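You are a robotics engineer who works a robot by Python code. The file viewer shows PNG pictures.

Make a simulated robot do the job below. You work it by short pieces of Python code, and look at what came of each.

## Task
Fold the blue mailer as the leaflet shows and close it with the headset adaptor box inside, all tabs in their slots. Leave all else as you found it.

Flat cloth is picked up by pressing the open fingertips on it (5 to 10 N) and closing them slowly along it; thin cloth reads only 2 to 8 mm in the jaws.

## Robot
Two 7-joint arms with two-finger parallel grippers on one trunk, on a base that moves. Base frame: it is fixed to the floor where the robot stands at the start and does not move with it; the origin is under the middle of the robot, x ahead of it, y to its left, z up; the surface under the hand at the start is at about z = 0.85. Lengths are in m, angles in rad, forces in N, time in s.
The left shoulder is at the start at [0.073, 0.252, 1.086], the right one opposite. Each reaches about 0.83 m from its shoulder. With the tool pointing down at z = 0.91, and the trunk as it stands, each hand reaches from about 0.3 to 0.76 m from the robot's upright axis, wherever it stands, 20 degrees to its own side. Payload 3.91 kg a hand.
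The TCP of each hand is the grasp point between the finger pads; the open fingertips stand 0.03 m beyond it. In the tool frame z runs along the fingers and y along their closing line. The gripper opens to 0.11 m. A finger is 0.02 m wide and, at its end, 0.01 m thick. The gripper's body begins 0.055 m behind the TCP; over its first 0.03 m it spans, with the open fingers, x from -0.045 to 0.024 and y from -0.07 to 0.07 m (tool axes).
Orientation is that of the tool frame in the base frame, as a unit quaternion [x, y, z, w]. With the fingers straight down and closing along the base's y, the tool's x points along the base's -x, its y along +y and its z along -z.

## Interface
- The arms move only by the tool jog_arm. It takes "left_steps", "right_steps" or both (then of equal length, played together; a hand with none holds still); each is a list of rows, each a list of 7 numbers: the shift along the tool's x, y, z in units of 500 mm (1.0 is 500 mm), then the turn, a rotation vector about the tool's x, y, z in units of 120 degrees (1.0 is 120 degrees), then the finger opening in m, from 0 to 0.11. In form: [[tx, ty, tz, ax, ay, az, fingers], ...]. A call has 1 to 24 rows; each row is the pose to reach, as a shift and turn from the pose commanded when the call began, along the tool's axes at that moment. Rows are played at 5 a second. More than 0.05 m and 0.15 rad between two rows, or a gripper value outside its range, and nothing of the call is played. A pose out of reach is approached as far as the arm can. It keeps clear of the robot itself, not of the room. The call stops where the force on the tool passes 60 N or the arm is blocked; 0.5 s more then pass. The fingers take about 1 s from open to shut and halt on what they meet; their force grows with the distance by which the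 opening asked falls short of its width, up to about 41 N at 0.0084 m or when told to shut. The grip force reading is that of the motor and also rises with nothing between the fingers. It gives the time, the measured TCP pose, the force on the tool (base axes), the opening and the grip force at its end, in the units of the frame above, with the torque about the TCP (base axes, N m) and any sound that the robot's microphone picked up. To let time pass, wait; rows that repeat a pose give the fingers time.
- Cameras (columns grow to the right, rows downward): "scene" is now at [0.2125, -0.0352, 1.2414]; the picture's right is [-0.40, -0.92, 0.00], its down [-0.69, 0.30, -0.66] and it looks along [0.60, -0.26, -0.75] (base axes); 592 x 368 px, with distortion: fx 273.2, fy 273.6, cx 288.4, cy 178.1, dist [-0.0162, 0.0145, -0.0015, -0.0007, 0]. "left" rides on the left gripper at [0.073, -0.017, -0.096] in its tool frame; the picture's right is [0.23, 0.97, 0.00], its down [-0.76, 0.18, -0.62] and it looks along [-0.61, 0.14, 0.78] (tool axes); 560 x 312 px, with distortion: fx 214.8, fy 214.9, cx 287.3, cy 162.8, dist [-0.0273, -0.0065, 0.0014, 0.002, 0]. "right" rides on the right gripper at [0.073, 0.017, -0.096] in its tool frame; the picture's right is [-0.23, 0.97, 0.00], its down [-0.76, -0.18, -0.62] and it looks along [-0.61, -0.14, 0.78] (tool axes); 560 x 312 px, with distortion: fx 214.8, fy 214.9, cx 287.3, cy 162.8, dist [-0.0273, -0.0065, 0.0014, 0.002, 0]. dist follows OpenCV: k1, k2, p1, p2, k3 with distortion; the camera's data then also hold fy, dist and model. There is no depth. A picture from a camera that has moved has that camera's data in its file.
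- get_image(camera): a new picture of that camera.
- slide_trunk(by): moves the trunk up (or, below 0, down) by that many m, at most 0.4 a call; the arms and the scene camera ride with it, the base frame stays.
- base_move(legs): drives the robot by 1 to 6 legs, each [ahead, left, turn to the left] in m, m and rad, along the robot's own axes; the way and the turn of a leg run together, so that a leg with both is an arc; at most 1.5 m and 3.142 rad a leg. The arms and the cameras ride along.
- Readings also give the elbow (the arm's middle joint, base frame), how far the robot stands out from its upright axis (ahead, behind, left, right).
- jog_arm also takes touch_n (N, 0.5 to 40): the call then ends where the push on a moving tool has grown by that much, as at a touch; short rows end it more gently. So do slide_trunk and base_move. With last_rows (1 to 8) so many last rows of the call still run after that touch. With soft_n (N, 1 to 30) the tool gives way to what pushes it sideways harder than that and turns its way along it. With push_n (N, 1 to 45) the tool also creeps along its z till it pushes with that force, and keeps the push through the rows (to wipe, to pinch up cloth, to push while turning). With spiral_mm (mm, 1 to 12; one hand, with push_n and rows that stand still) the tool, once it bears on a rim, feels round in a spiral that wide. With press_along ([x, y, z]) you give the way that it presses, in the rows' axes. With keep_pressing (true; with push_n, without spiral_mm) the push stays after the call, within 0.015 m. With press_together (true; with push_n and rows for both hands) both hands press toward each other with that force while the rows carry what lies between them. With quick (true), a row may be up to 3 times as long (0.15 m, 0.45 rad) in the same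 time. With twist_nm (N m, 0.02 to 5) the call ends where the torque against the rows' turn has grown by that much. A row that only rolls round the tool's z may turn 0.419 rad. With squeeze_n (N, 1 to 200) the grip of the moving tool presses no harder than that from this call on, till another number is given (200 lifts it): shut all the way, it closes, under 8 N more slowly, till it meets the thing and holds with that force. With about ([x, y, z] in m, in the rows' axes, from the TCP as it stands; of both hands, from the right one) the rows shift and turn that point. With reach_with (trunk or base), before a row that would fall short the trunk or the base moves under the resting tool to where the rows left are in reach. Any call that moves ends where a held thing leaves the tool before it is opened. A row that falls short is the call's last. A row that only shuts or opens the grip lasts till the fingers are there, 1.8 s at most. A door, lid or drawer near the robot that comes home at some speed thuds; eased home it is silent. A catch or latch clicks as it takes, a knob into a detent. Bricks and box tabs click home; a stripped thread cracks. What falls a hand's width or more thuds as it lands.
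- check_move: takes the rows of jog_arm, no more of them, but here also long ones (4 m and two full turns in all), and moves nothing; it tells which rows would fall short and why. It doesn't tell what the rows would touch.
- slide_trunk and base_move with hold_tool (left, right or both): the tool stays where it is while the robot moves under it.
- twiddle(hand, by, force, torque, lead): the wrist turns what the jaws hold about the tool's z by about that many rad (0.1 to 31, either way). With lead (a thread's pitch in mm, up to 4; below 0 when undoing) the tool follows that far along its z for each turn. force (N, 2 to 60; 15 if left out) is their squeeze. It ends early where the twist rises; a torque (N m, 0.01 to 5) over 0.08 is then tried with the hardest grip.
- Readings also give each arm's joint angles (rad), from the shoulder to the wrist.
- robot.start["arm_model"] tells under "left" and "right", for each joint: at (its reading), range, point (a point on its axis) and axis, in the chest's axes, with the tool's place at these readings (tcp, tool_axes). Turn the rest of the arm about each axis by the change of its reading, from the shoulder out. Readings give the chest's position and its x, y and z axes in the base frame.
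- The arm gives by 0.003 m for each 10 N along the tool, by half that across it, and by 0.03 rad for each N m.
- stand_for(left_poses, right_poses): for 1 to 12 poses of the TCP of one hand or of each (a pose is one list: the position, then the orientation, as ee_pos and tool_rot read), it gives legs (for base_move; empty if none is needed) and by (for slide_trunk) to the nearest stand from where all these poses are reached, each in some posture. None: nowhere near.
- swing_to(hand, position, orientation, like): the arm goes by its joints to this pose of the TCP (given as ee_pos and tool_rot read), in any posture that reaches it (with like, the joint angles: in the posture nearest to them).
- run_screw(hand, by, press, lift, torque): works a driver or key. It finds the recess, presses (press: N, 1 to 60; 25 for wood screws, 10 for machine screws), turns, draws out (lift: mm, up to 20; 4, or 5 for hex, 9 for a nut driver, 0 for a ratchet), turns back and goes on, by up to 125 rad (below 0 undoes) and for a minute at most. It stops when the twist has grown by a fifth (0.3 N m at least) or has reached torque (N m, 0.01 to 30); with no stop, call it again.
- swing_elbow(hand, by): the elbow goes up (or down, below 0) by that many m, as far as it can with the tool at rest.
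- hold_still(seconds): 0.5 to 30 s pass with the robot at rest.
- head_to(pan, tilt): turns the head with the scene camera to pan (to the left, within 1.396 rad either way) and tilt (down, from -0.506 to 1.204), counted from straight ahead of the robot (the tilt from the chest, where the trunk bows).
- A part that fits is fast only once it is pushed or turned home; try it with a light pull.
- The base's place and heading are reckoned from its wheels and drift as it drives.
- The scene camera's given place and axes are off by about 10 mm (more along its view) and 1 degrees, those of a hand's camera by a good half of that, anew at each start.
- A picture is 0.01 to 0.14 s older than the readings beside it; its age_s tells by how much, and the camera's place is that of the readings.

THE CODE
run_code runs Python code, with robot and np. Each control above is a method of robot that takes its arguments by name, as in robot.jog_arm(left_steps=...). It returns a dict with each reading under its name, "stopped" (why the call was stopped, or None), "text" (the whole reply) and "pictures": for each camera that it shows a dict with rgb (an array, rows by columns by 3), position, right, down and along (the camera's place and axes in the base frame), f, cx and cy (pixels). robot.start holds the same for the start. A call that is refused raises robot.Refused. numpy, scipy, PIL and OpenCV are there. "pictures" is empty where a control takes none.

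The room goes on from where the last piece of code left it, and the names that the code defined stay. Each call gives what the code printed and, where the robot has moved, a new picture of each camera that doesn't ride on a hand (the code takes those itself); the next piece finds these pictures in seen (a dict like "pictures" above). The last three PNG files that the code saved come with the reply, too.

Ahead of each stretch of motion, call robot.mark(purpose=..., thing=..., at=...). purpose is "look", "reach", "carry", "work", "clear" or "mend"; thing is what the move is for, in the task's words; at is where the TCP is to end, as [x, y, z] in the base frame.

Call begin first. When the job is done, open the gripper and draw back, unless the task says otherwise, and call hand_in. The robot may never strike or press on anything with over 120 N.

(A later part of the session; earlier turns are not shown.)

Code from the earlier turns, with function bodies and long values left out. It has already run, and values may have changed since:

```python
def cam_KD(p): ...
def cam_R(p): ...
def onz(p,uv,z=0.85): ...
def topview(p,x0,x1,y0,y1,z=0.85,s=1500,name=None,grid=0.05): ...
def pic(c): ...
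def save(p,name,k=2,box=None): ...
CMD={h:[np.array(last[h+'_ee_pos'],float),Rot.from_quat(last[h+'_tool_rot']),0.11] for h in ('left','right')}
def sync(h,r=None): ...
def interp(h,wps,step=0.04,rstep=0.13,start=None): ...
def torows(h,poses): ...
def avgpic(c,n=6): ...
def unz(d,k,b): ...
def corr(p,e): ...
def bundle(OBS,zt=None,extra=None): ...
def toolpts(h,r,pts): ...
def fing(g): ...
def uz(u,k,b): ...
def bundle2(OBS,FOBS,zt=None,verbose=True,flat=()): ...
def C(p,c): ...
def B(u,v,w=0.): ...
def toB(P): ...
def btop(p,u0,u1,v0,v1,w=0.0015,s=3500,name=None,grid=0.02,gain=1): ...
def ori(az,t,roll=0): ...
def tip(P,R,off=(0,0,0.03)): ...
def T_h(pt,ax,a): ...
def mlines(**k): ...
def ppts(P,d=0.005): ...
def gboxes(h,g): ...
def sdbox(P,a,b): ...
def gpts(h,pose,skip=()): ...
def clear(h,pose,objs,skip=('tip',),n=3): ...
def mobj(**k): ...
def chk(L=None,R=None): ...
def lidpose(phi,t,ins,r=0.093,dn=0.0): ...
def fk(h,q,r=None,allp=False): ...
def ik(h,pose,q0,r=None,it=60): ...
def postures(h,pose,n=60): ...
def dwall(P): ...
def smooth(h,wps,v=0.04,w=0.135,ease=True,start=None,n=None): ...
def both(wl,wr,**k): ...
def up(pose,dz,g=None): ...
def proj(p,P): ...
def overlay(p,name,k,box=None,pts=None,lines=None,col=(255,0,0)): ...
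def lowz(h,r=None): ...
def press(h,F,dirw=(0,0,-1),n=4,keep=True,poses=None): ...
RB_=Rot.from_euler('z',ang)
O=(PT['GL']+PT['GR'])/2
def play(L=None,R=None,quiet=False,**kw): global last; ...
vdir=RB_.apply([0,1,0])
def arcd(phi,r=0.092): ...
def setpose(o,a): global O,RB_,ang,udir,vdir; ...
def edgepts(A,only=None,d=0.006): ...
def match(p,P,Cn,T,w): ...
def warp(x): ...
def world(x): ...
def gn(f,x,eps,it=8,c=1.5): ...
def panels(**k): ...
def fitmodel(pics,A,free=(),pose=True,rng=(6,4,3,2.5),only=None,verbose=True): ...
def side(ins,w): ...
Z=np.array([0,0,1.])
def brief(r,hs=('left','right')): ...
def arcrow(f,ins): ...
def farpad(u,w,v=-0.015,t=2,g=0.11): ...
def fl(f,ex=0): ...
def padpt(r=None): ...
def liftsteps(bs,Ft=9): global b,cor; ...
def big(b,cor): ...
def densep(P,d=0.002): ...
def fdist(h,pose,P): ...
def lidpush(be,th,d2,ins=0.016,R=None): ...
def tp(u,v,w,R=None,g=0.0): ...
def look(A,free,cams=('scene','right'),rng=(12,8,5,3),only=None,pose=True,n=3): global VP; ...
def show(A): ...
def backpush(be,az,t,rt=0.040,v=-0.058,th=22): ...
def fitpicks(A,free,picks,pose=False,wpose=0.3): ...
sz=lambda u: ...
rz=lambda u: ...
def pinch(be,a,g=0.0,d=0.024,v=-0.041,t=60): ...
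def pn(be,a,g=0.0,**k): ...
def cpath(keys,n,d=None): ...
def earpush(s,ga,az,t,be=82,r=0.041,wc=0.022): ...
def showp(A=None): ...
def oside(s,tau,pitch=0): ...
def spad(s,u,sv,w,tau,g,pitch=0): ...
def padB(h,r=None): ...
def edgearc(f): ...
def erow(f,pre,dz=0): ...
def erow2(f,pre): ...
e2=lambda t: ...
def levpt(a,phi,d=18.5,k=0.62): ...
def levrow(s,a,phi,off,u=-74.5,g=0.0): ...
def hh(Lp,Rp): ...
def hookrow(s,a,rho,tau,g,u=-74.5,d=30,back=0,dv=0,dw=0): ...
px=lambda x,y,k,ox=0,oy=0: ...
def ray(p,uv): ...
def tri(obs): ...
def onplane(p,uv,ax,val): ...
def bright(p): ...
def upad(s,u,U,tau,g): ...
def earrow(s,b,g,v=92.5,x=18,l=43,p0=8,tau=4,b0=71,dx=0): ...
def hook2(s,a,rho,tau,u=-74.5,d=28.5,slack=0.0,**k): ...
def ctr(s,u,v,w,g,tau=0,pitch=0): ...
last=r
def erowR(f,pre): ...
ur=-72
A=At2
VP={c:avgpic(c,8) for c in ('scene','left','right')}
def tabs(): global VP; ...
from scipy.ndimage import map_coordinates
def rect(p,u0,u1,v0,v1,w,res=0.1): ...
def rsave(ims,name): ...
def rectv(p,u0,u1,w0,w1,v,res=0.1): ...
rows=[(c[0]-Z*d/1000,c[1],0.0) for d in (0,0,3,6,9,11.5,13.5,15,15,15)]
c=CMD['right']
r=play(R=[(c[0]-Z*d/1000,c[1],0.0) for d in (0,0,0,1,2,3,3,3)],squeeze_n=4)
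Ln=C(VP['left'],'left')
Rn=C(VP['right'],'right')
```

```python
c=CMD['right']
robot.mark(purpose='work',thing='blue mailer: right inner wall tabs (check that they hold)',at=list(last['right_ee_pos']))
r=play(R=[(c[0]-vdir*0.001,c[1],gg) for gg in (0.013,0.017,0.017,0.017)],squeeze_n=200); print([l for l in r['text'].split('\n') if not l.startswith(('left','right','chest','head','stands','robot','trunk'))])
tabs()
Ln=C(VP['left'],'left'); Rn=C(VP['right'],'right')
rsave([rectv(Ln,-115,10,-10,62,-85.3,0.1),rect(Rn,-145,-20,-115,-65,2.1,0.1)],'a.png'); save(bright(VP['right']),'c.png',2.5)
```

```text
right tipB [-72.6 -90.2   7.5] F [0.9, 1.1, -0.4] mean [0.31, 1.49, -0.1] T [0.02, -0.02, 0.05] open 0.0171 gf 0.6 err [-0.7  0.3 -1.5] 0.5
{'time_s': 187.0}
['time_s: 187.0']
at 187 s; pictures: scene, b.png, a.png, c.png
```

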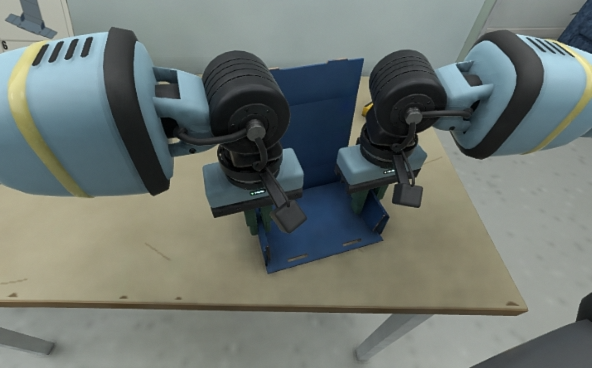

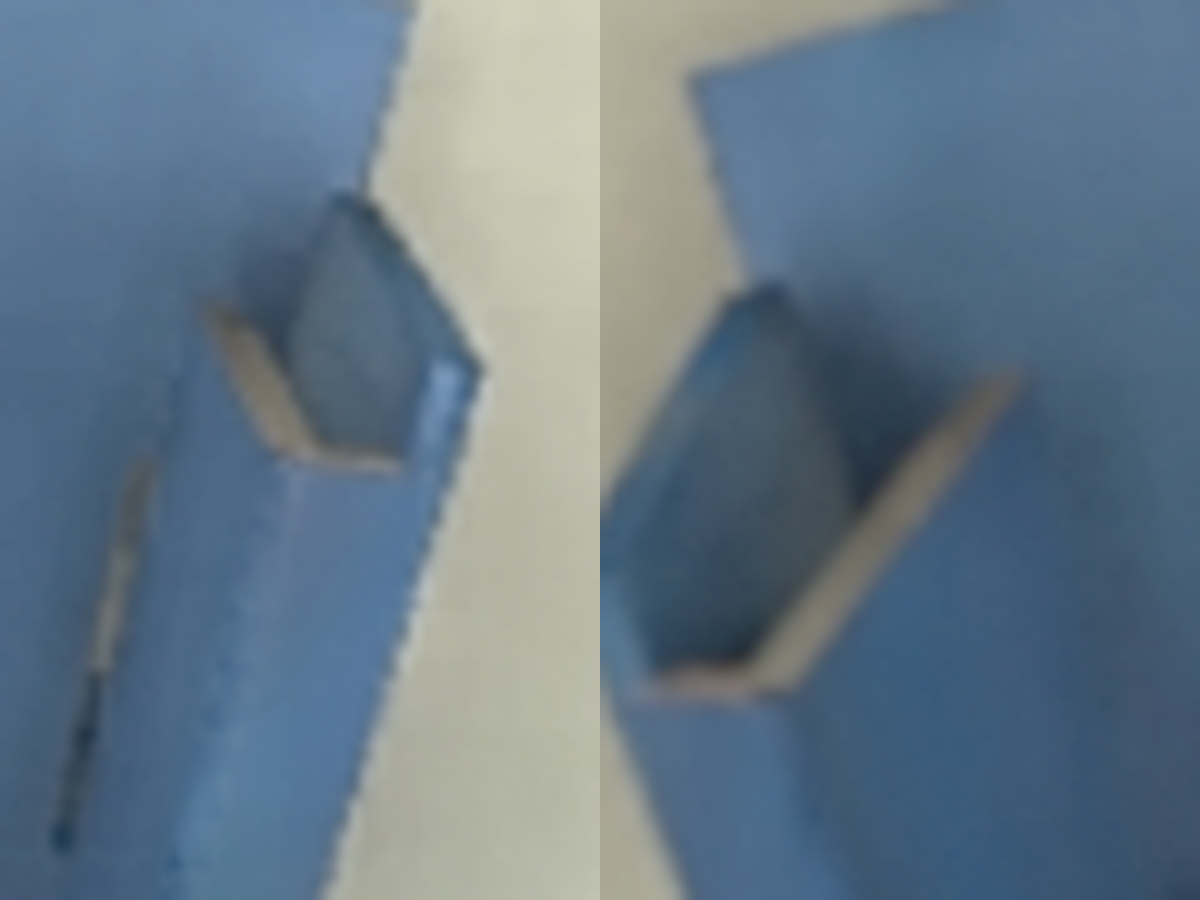

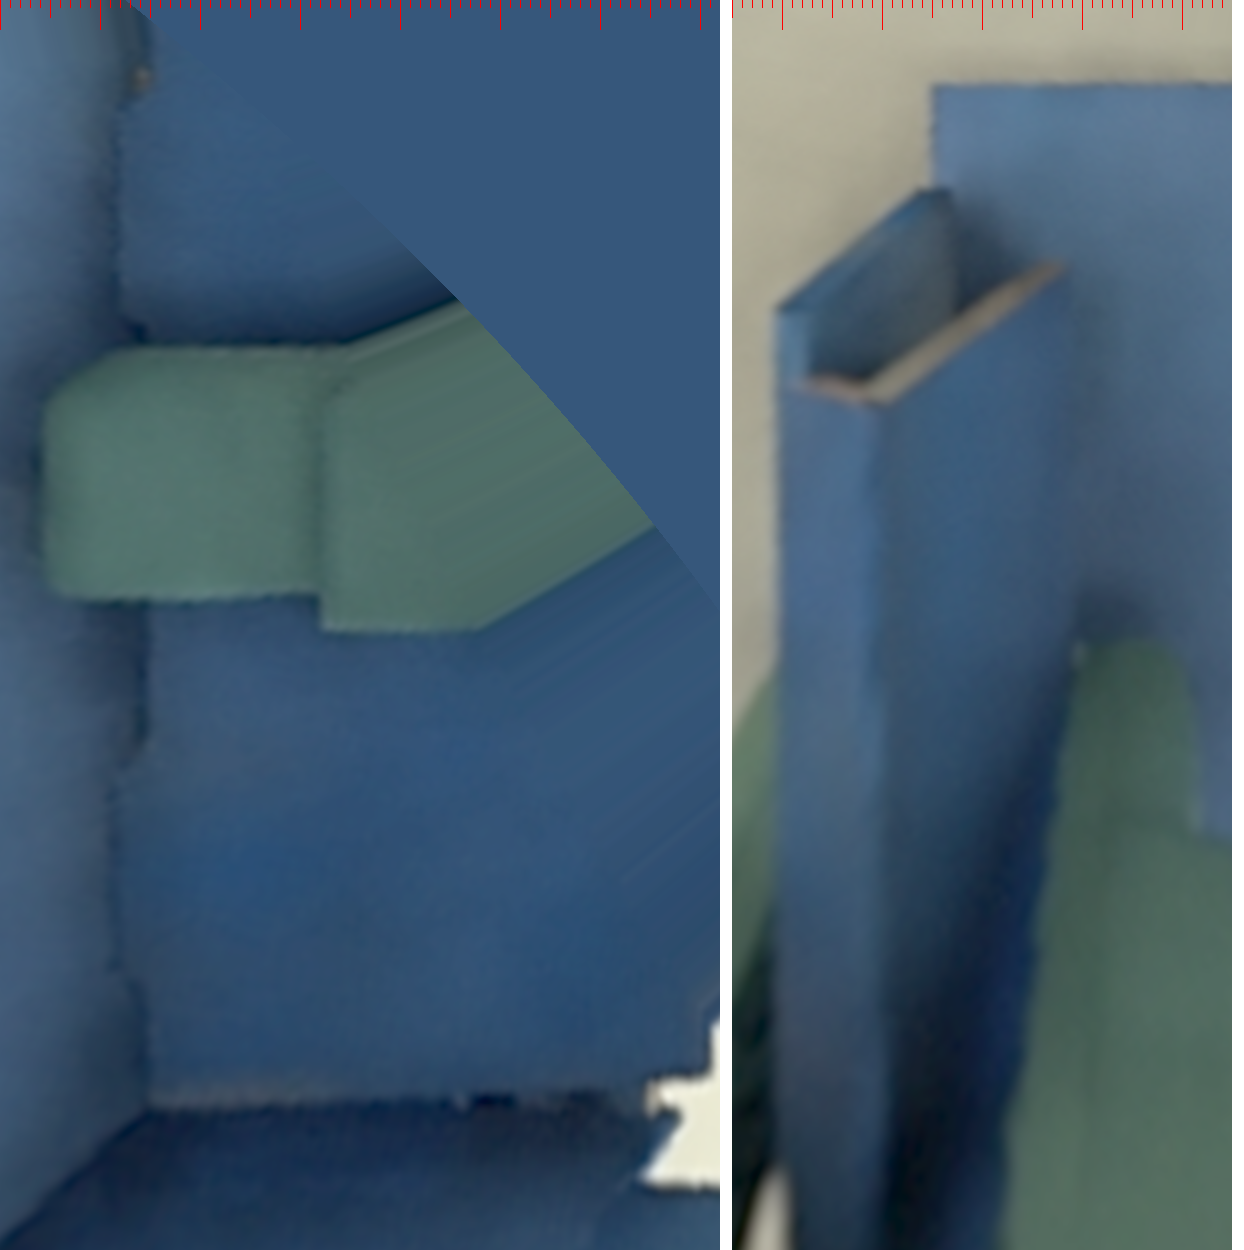

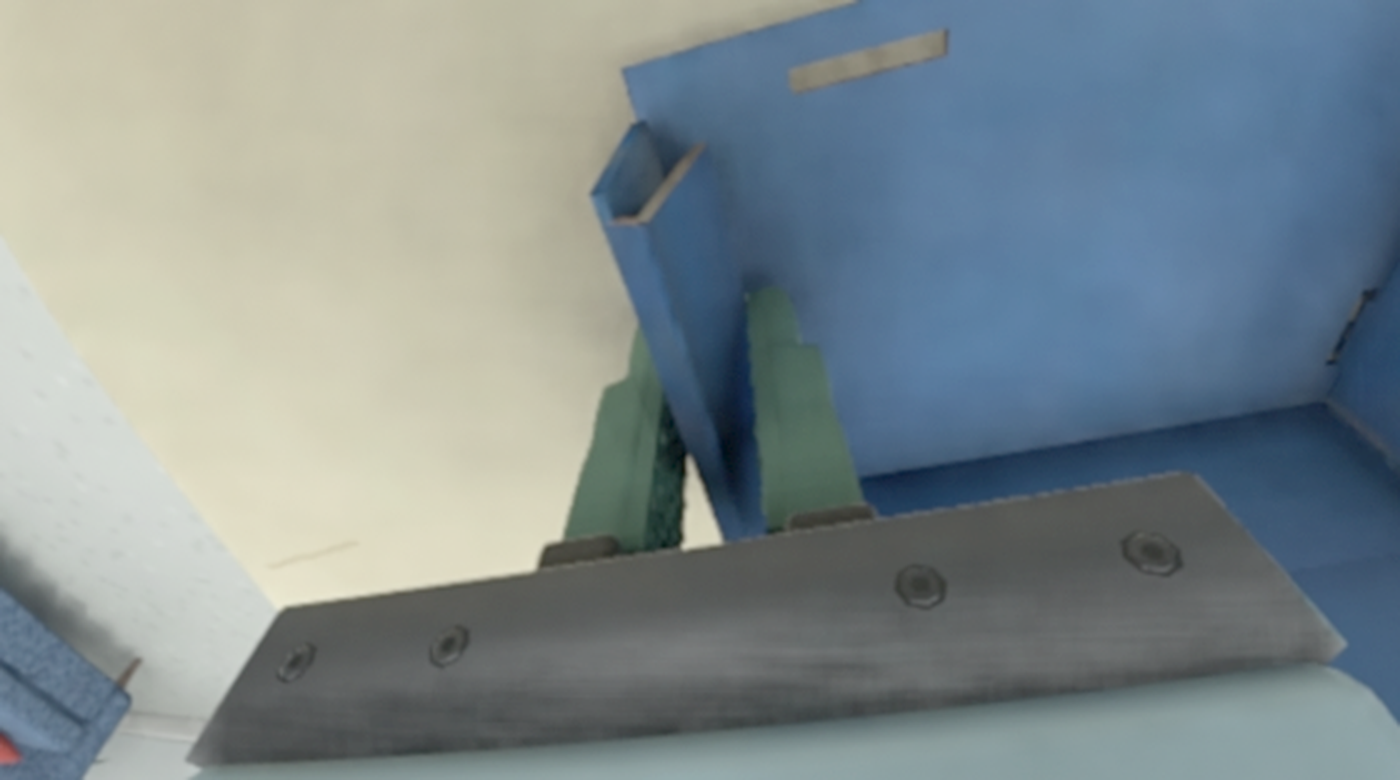

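```python
sync('right')
VP={c:avgpic(c,3) for c in ('scene','left','right')}
A.update(wR=86,sR=62,iR=112,sL=68,iL=112)
At=fitmodel([C(VP[c],c) for c in VP],A,free=('back',),rng=(5,3),only=('base','slot','back'))
def cpad(s,u,Lv,Lw,tau,gexp,gcmd):
    p=spad(s,u,Lv,Lw,tau,gexp/1000); return (p[0],p[1],gcmd/1000)
rows=[cpad(-1,ur,v,w,t,21,21) for v,w,t in ((98,12,4),(97.5,20,11),(97,28,18),(96.5,34,25),(96,39,31),(95.5,41,35))]
robot.mark(purpose='mend',thing='blue mailer: right inner wall (top crease)',at=rows[-1][0].tolist())
r=play(R=rows); print(padB('right'))
r=play(R=[cpad(-1,ur,95.5,41,35,16.5,0)]*4,squeeze_n=18); print(padB('right'))
def see(h):
    global VP
    VP={c:avgpic(c,5) for c in ('scene','left','right')}
    save(bright(VP['scene']),'a.png',7,(230,150,420,290)); save(bright(VP[h]),'b.png',5,(170,0,420,200))
    o='left' if h=='right' else 'right'; save(bright(VP[o]),'c.png',5,(0,0,150,230) if o=='left' else (410,0,560,230))
see('right')
```

```text
fit d(mm,mm,deg) [-0.7  -0.93  0.09] {'back': 88.2} n [39, 3, 8] rms 0.52 O [ 0.5074 -0.1484  0.8498] -2.04
right tipB [-70.6 -89.3  46.3] F [-1.0, -3.7, -4.6] mean None T [-0.21, 0.02, 0.04] open 0.0221 gf 5.5 err [ 1.5 -2.5 -0.8] 0.4
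{'time_s': 188.8}
[-70.60748028 -98.3232888   39.92665498]
right tipB [-70.5 -88.5  44.1] F [0.3, -0.2, -5.0] mean [-0.03, -0.27, -4.61] T [-0.36, 0.06, -0.04] open 0.0205 gf 15.1 err [ 1.6  0.3 -1.6] 0.2
{'time_s': 189.7}
[-70.47506318 -96.85854665  38.23266275]
at 190 s; pictures: scene, a.png, b.png, c.png
```

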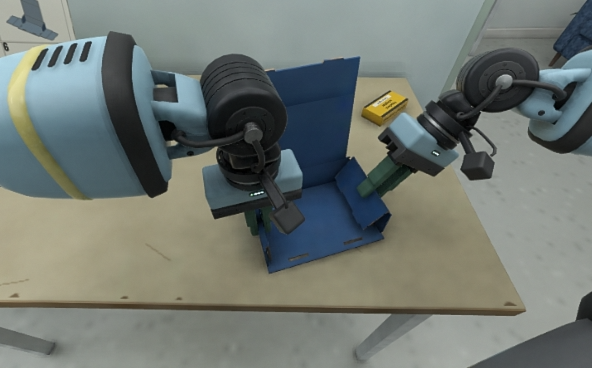

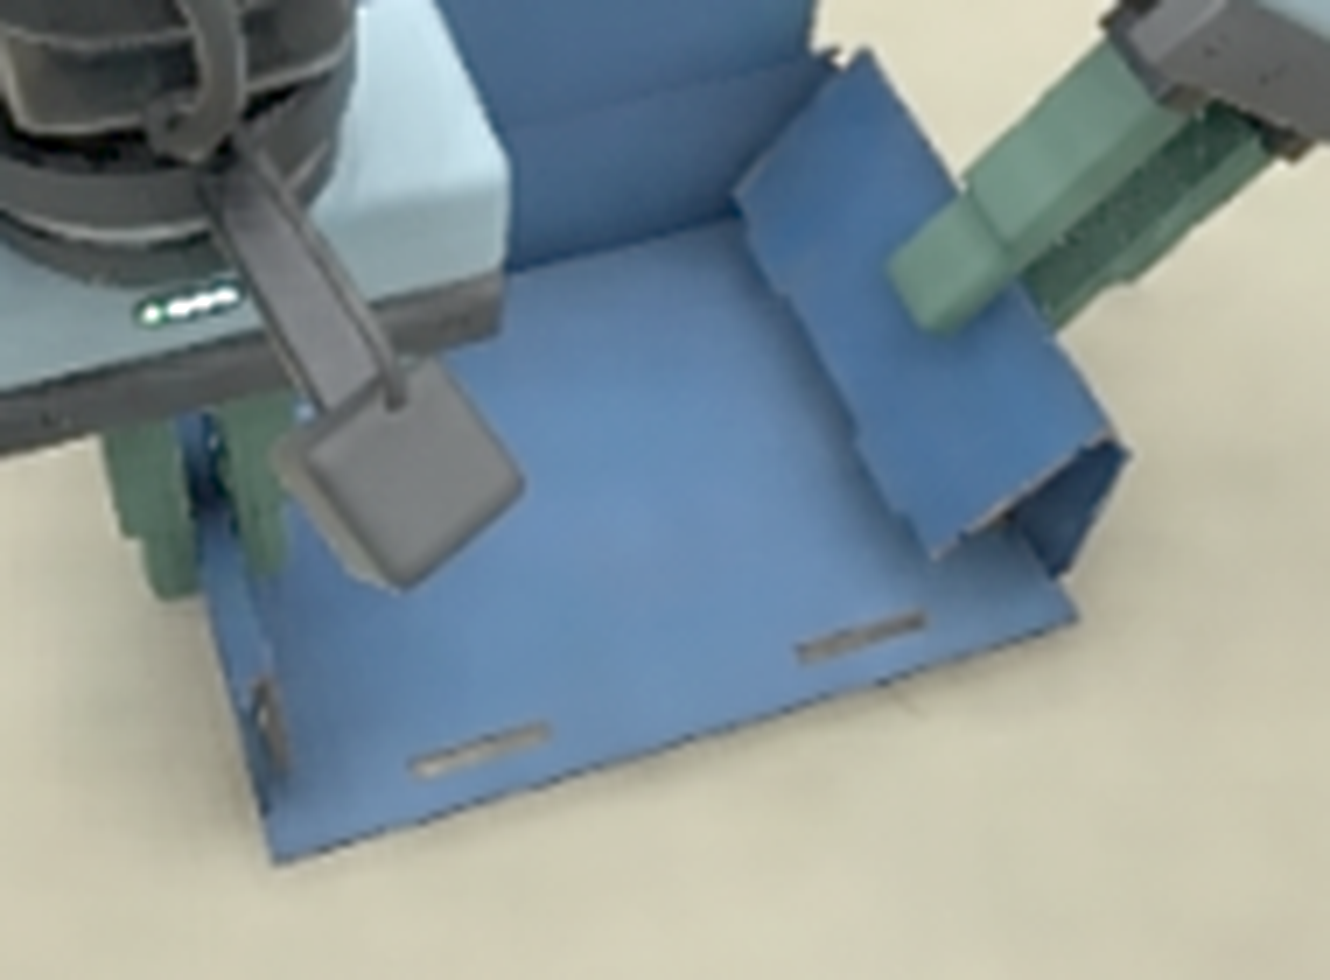

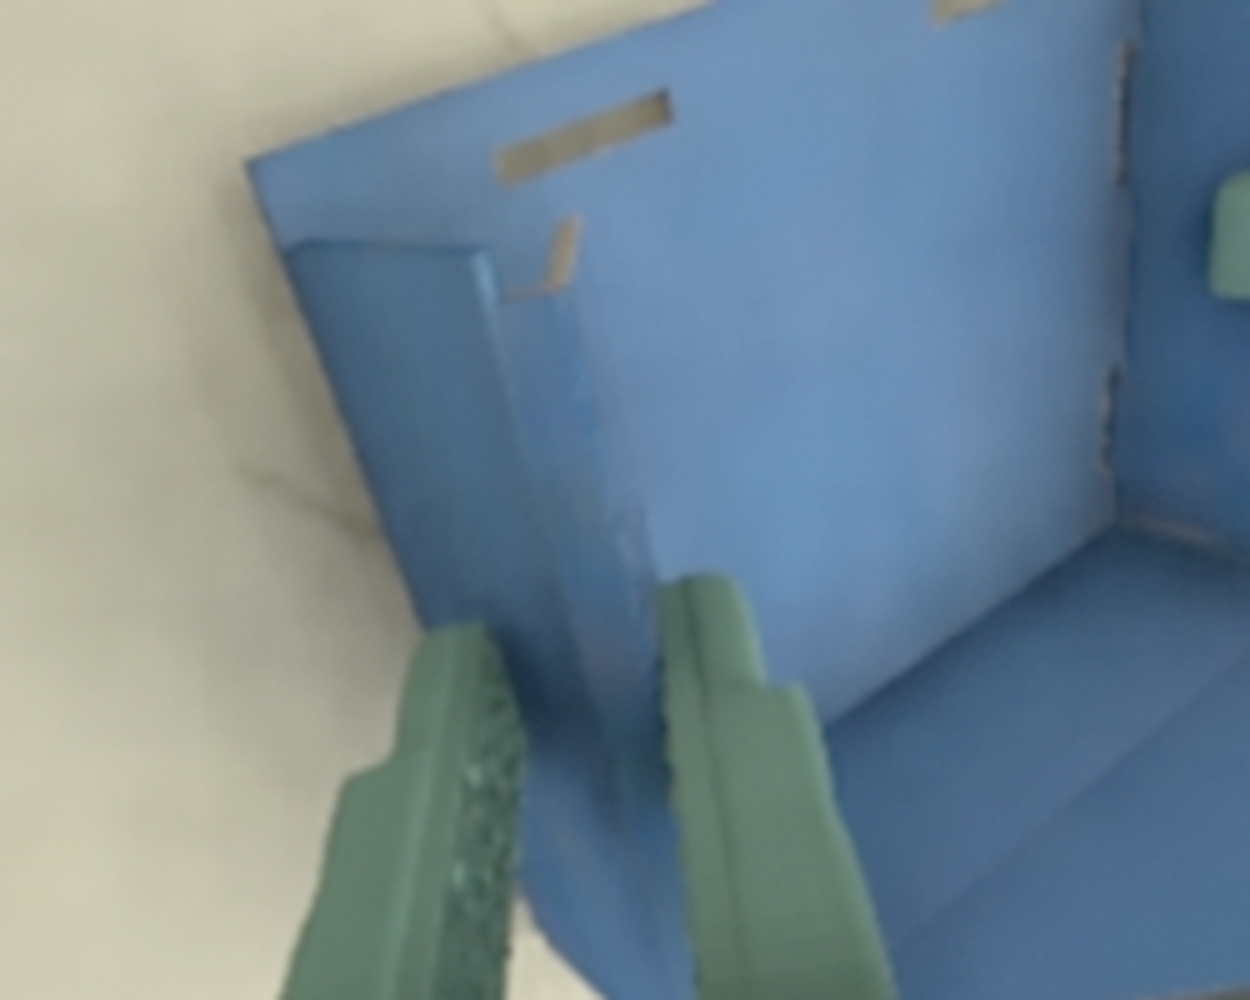

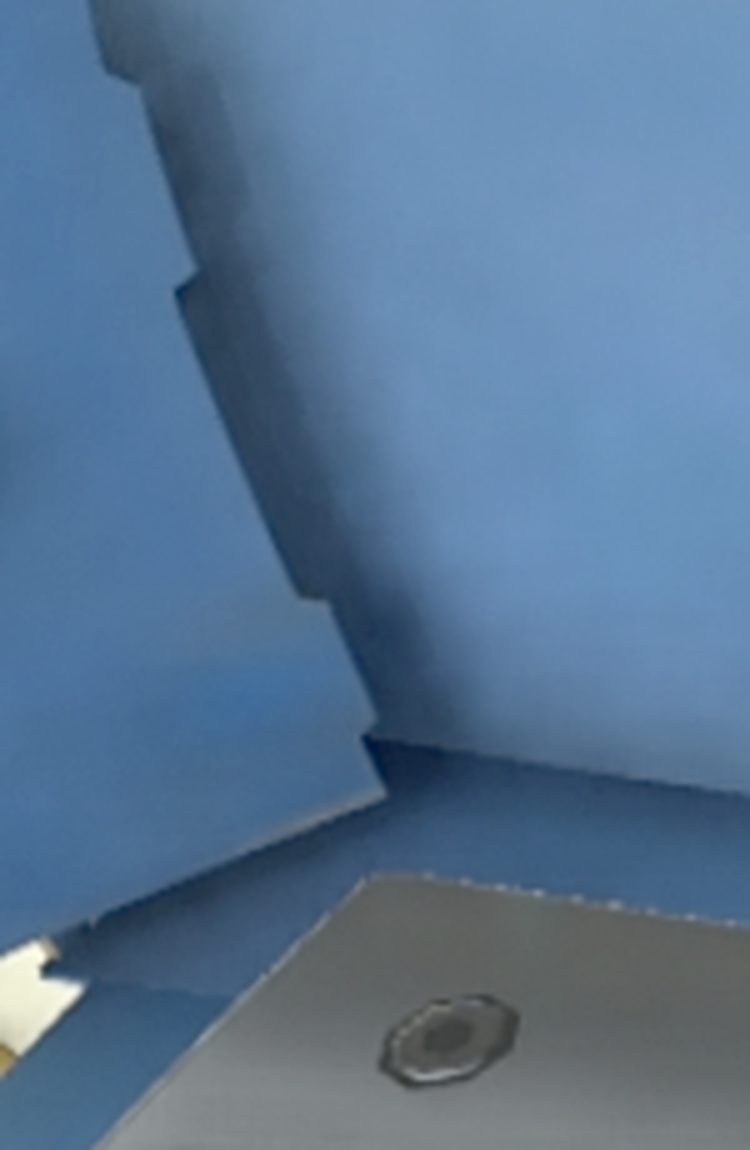

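```python
c=CMD['right']
rows=[(c[0]-Z*d/1000,c[1],0.0) for d in (3,6,9,12,15,18,21,21,21)]
robot.mark(purpose='work',thing='blue mailer: right inner wall (top crease)',at=(np.array(last['right_ee_pos'])-Z*0.009).tolist())
r=play(R=rows); brief(r,('left',)); print(padB('right')); see('right')
```

```text
right tipB [-71.2 -89.2  38.5] F [-4.5, 0.0, 30.8] mean [-4.74, 0.11, 30.18] T [0.07, 0.21, 0.16] open 0.0202 gf 18.5 err [ 0.7 -0.9 13.4] 1.2
{'time_s': 191.6}
left tipB [-74.4  87.4  29.3] F [4.4, -6.9, 11.7] mean [3.29, -6.31, 11.28] T [0.17, 0.21, -0.11] open 0.0082 gf 22.7 err [-0.9 -2.2  6.8] 0.6
{'time_s': 191.6}
[-71.18908832 -97.31514264  32.51815801]
at 192 s; pictures: scene, a.png, b.png, c.png
```

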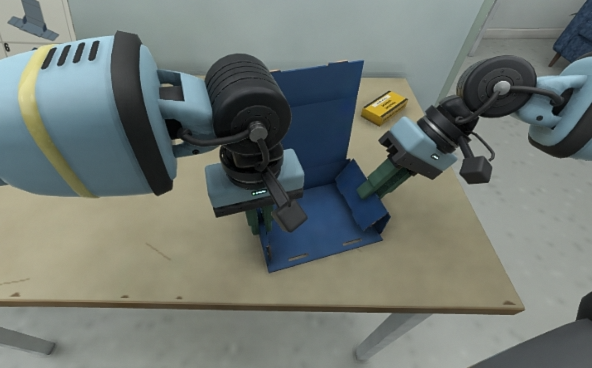

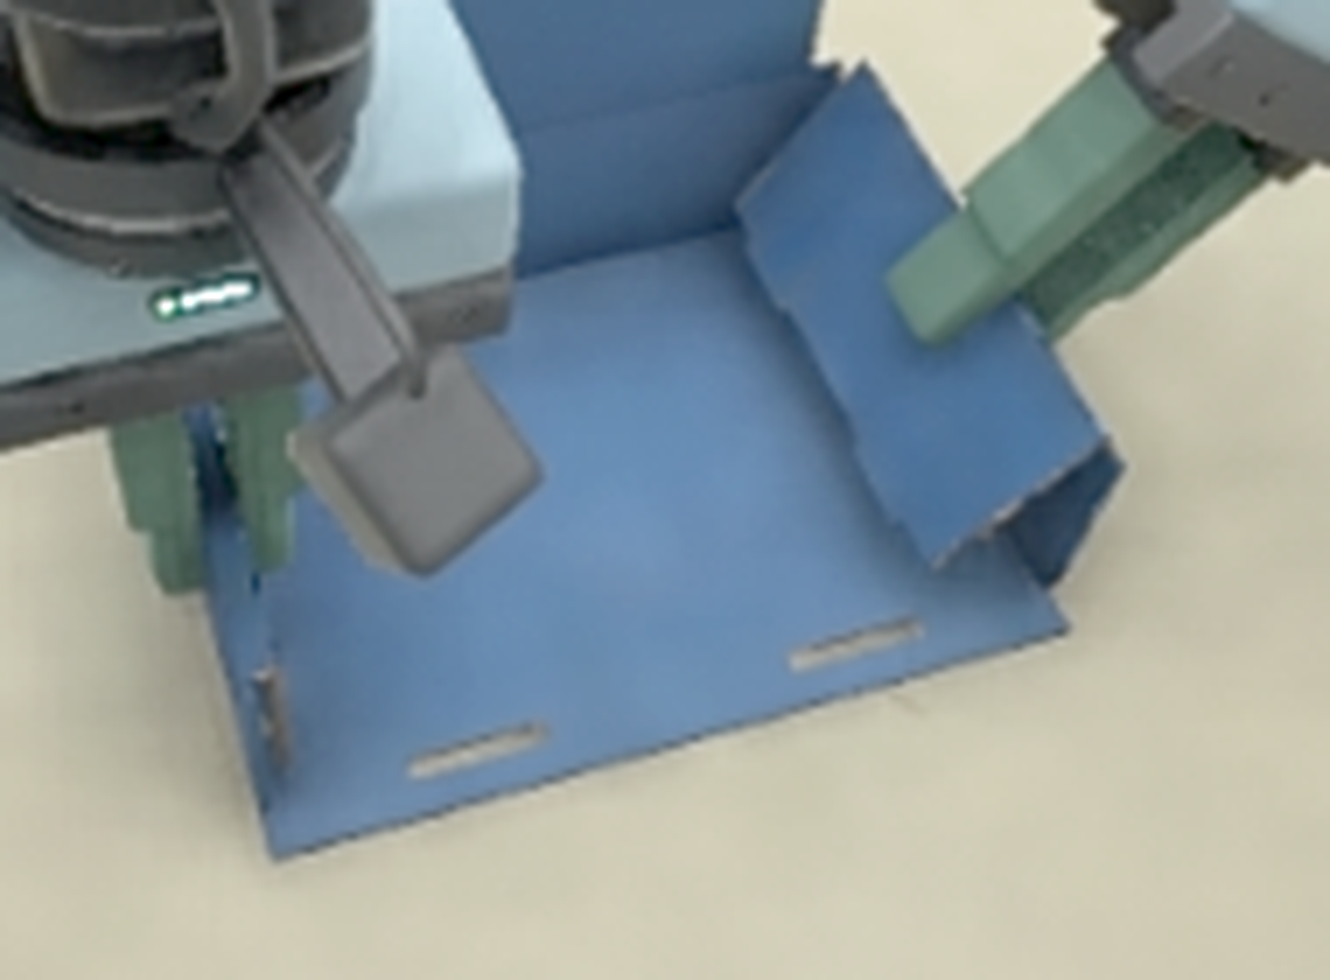

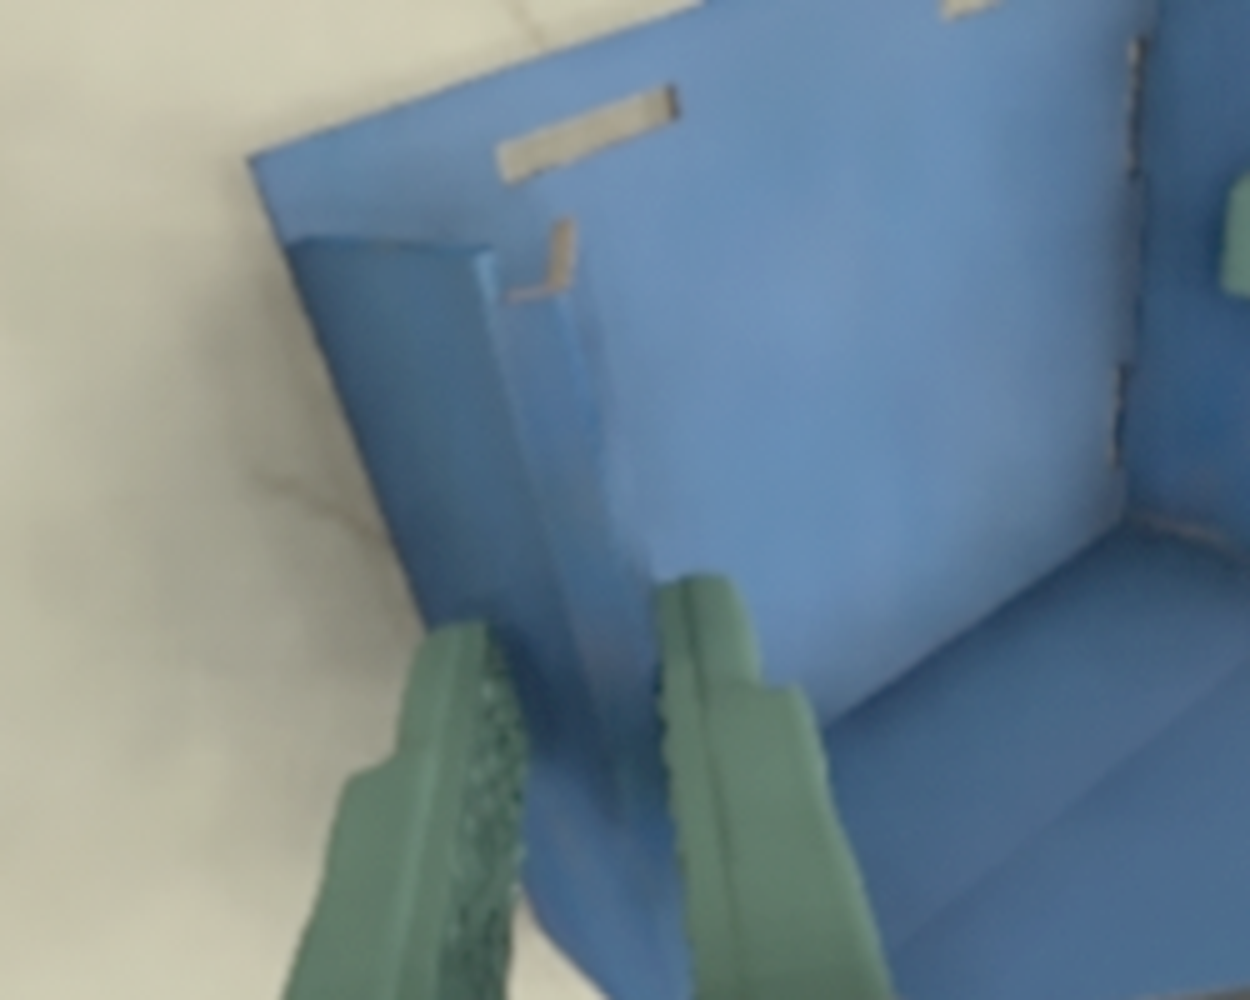

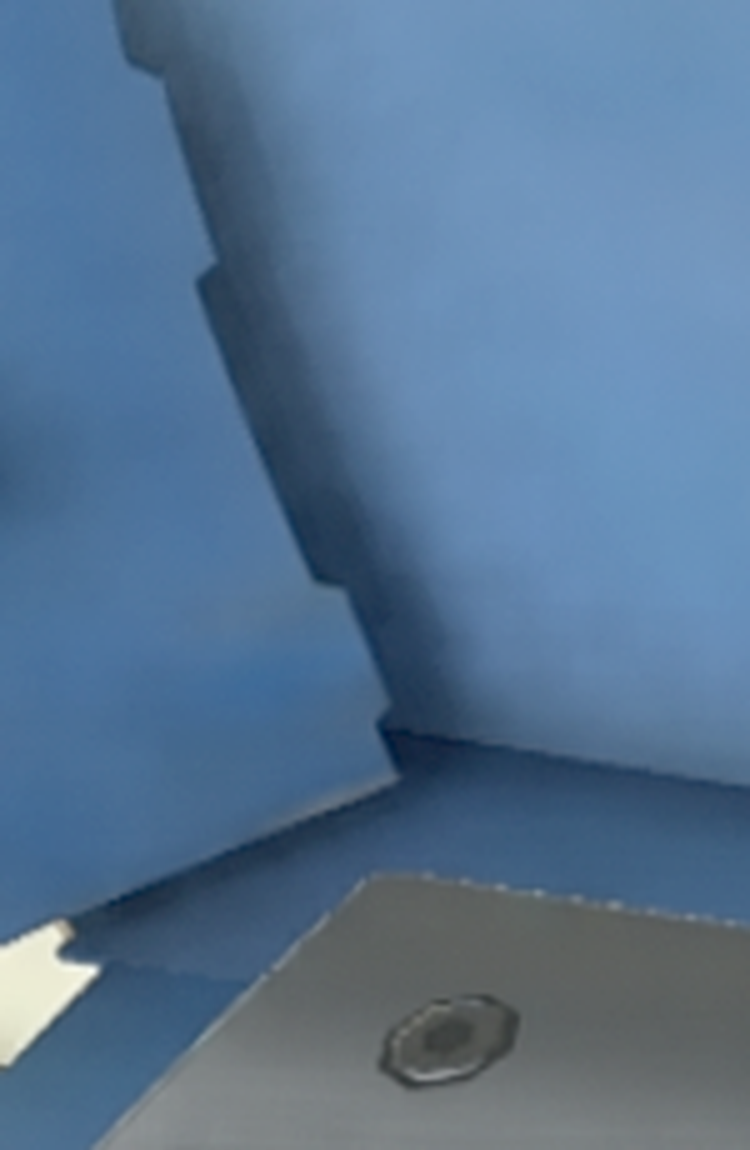

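```python
c=CMD['right']
rows=[(c[0]-Z*d/1000,c[1],0.0) for d in (0,2,4,6,6,6)]
r=play(R=rows,squeeze_n=12); brief(r,('left',)); print(padB('right')); see('right')
```

```text
right tipB [-70.7 -88.5  31.8] F [-0.3, 2.6, 28.3] mean [-2.18, 1.63, 30.48] T [0.16, 0.0, 0.01] open 0.0251 gf 12.3 err [ 1.1 -0.3 12.7] 1.2
{'time_s': 193.1}
left tipB [-74.5  87.5  29.3] F [2.1, -5.3, 10.9] mean [2.74, -6.56, 11.68] T [0.17, -0.08, 0.01] open 0.0082 gf 23.0 err [-1.  -2.1  6.8] 0.6
{'time_s': 193.1}
[-70.64320859 -98.67562412  24.3733943 ]
at 193 s; pictures: scene, a.png, b.png, c.png
```

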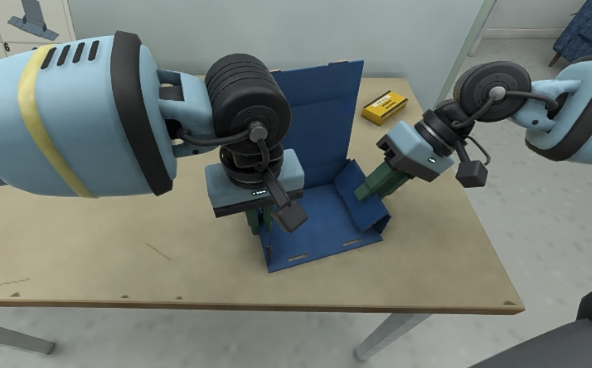

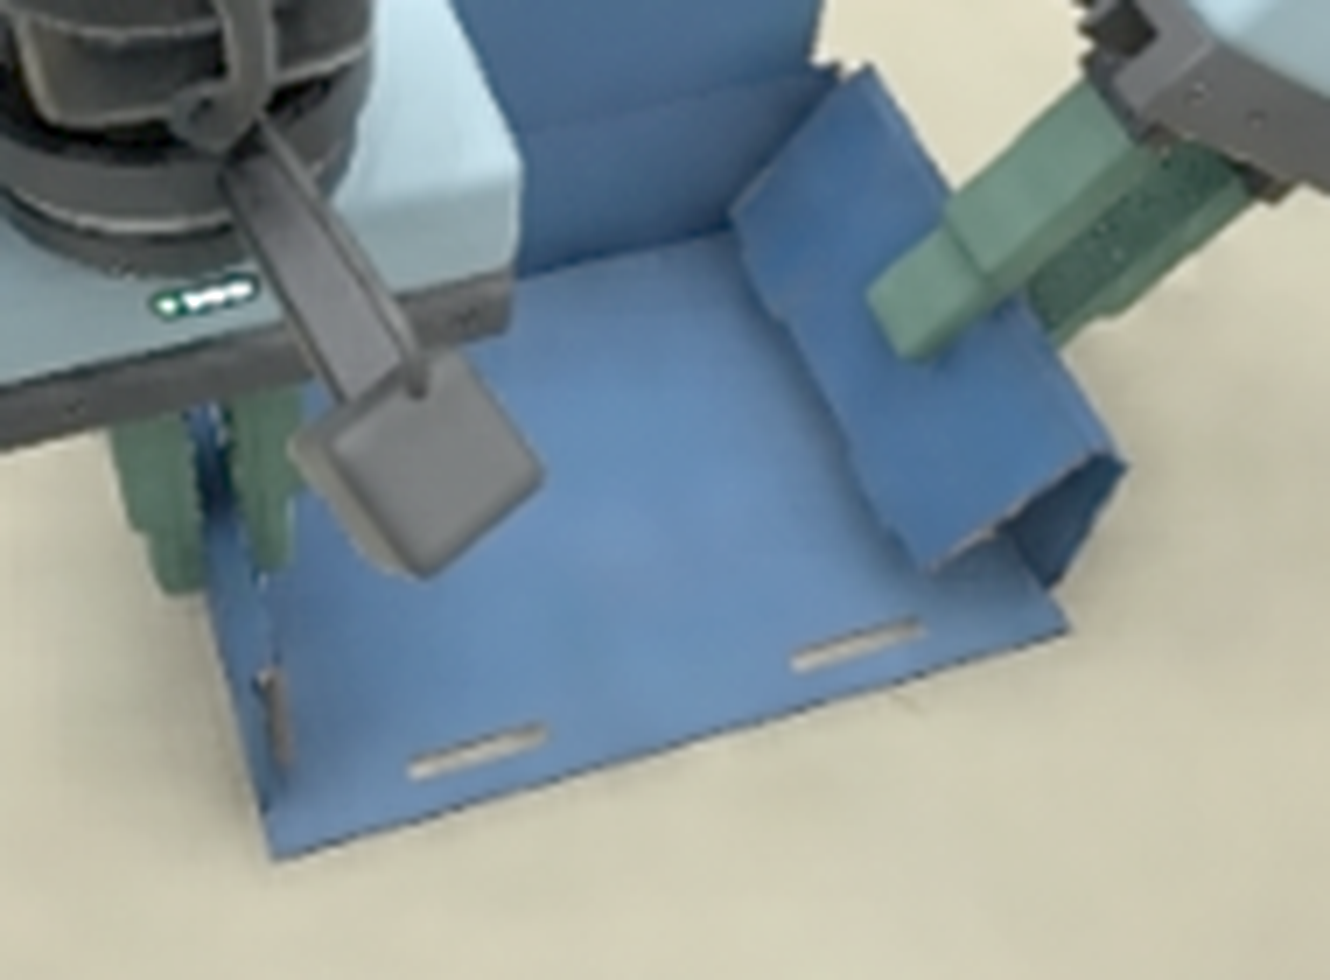

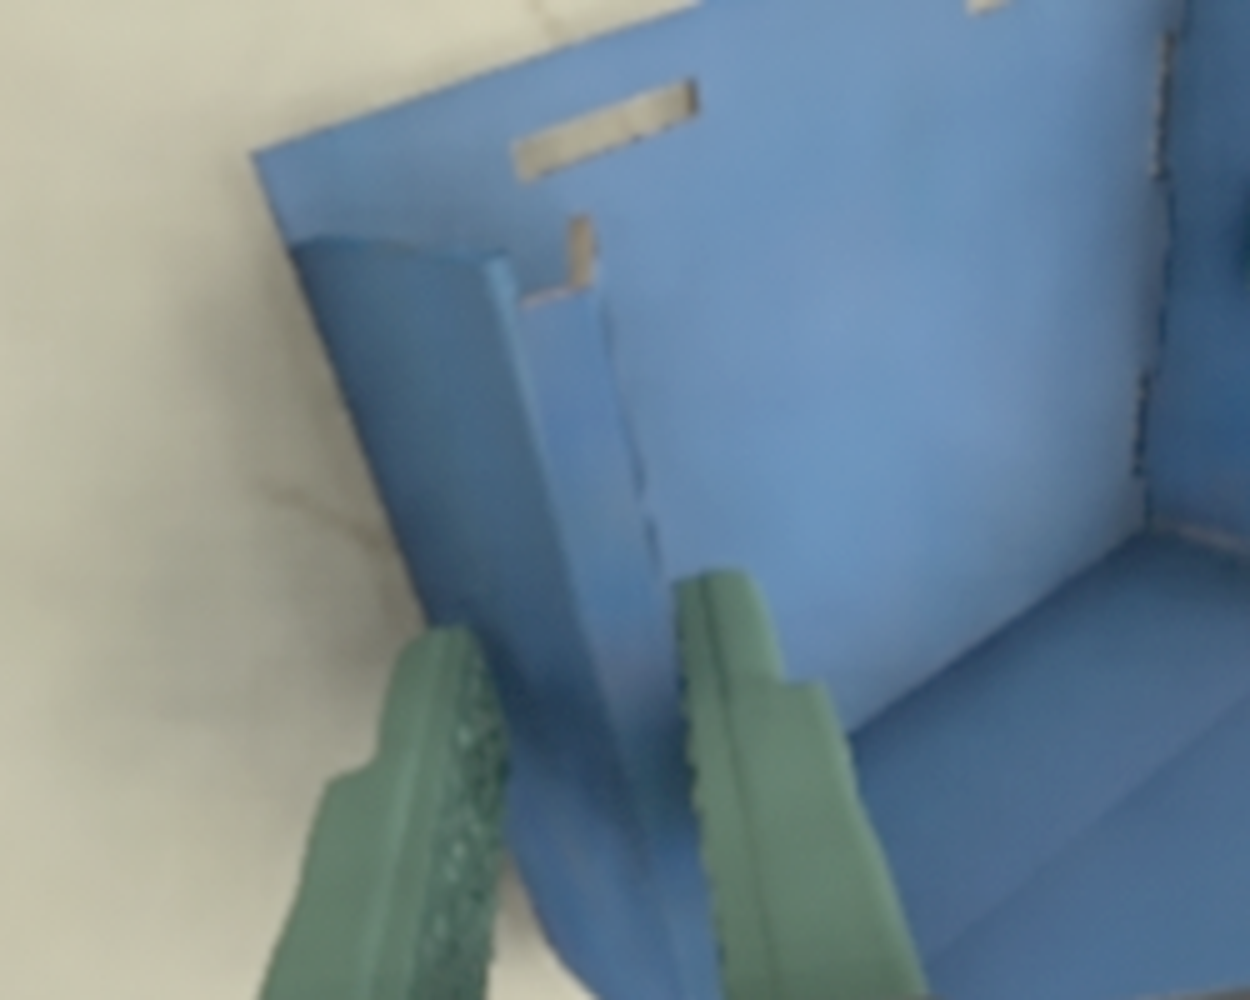

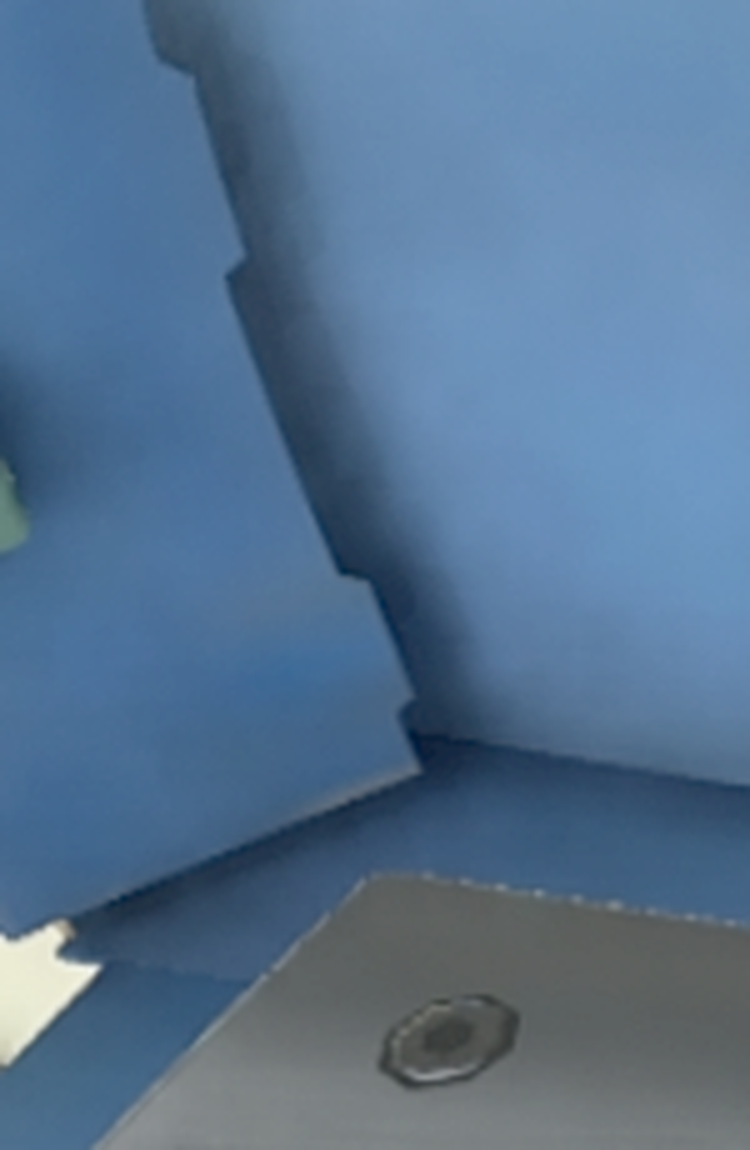

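```python
S,L_,R_=[C(VP[c],c) for c in ('scene','left','right')]
for nm,a,b,u in (('walltop',px(1127,466,7,230,150),px(495,260,5,170,0),-126.5),('root',px(1092,456,7,230,150),px(584,287,5,170,0),-122.5),('free',px(928,572,7,230,150),px(582,218,5,170,0),-119.3),('wallbot',px(1052,588,7,230,150),px(308,243,5,170,0),-126.5),('floor',px(1071,630,7,230,150),px(251,153,5,170,0),-136)):
    print(nm,tri([(S,a),(R_,b)]),onplane(S,a,0,u),onplane(R_,b,0,u))
print('left cam rear free corner',onplane(L_,px(420,772,5),0,-8),'rear top',onplane(L_,px(8,938,5),0,-5), 'back crease',onplane(L_,px(420,735,5),0,-2))
def rectu(p,v0,v1,w0,w1,u,res=0.1):
    vs=np.arange(v0,v1,res); ws=np.arange(w1,w0,-res); Wg,V=np.meshgrid(ws,vs,indexing='ij')
    P=O+RB_.apply(np.c_[np.full(V.size,u),V.ravel(),Wg.ravel()]/1000); uv=proj(p,P)
    im=np.stack([map_coordinates(p['rgb'][...,k].astype(float),[uv[:,1],uv[:,0]],order=3,mode='nearest') for k in range(3)],-1).reshape(len(ws),len(vs),3)
    return im,ws,vs
S=C(avgpic('scene',12),'scene')
rsave([rectu(S,-110,-45,-5,75,-122.5,0.1),rectu(S,65,110,-5,75,-122.5,0.1)],'a.png')
```

```text
walltop (array([-126.1,  -98.6,   54.3]), [0.6, 0.6]) [-126.5  -97.3   56.4] [-126.5  -98.3   53.2]
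root (array([-122.1,  -91.8,   55.8]), [0.2, 0.2]) [-122.5  -91.1   57. ] [-122.5  -92.3   56.4]
free (array([-119.2,  -64.2,   16.3]), [0.4, 0.4]) [-119.3  -63.6   17.4] [-119.3  -63.2   14.6]
wallbot (array([-125.8,  -95.1,    5. ]), [0.4, 0.4]) [-126.5  -93.7    7.5] [-126.5  -96.1    7.3]
floor (array([-135.5,  -96.2,    1. ]), [0.9, 0.9]) [-136.   -94.3    4.3] [-136.   -94.3   -5.3]
left cam rear free corner [ -8.  -63.2  16.6] rear top [ -5.  -93.7  57.7] back crease [ -2.  -75.2   1.8]
at 193 s; pictures: a.png
```

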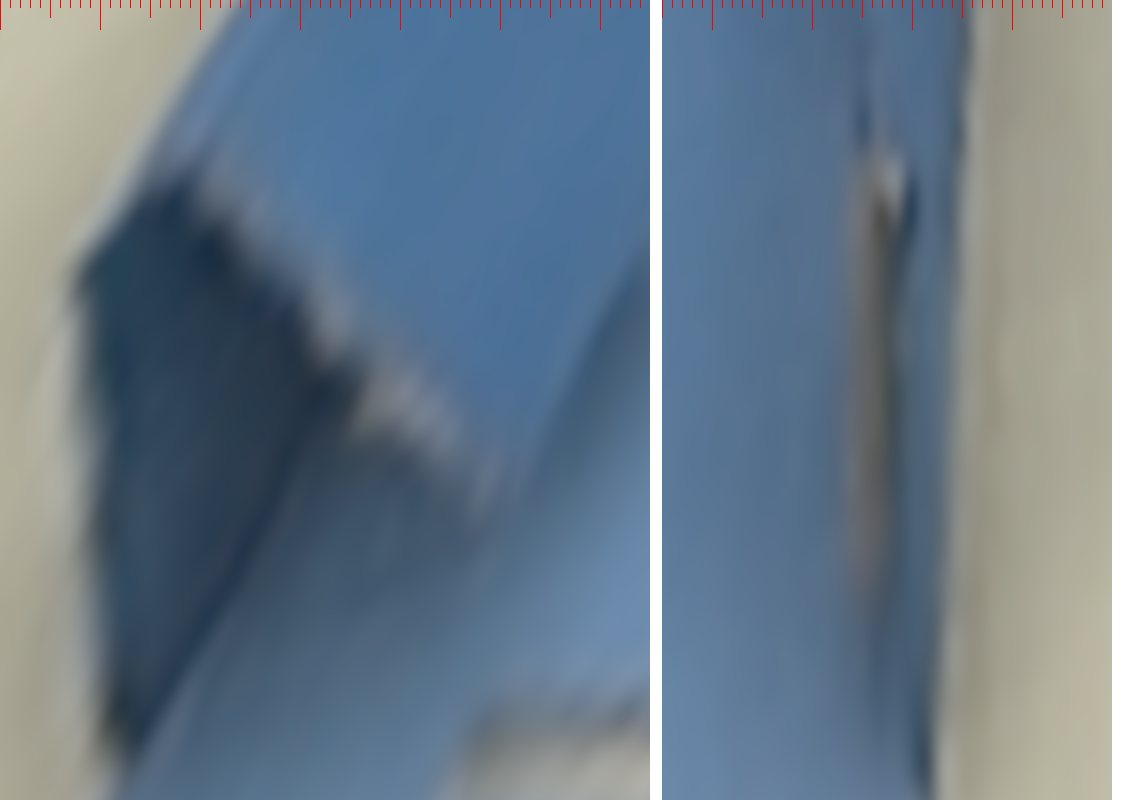

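```python
c=CMD['right']
rows=[(c[0]-Z*d/1000,c[1],0.0) for d in (2,4,6,8,10,10,10)]
r=play(R=rows,squeeze_n=17); brief(r,('left',)); print(padB('right')); see('right')
L_=C(VP['left'],'left')
```

```text
right tipB [-70.6 -86.3  25.9] F [-0.6, 5.3, 36.7] mean [-0.6, 5.65, 38.63] T [0.27, 0.15, 0.04] open 0.0285 gf 16.5 err [ 1.1  1.7 16.7] 1.8
{'time_s': 195.0}
left tipB [-74.5  87.4  29.2] F [3.5, -8.0, 10.2] mean [3.58, -8.04, 10.47] T [0.17, 0.08, -0.08] open 0.0082 gf 23.4 err [-1.  -2.1  6.7] 0.4
{'time_s': 195.0}
[-70.50156503 -97.77717035  17.42555169]
at 195 s; pictures: scene, a.png, b.png, c.png
```

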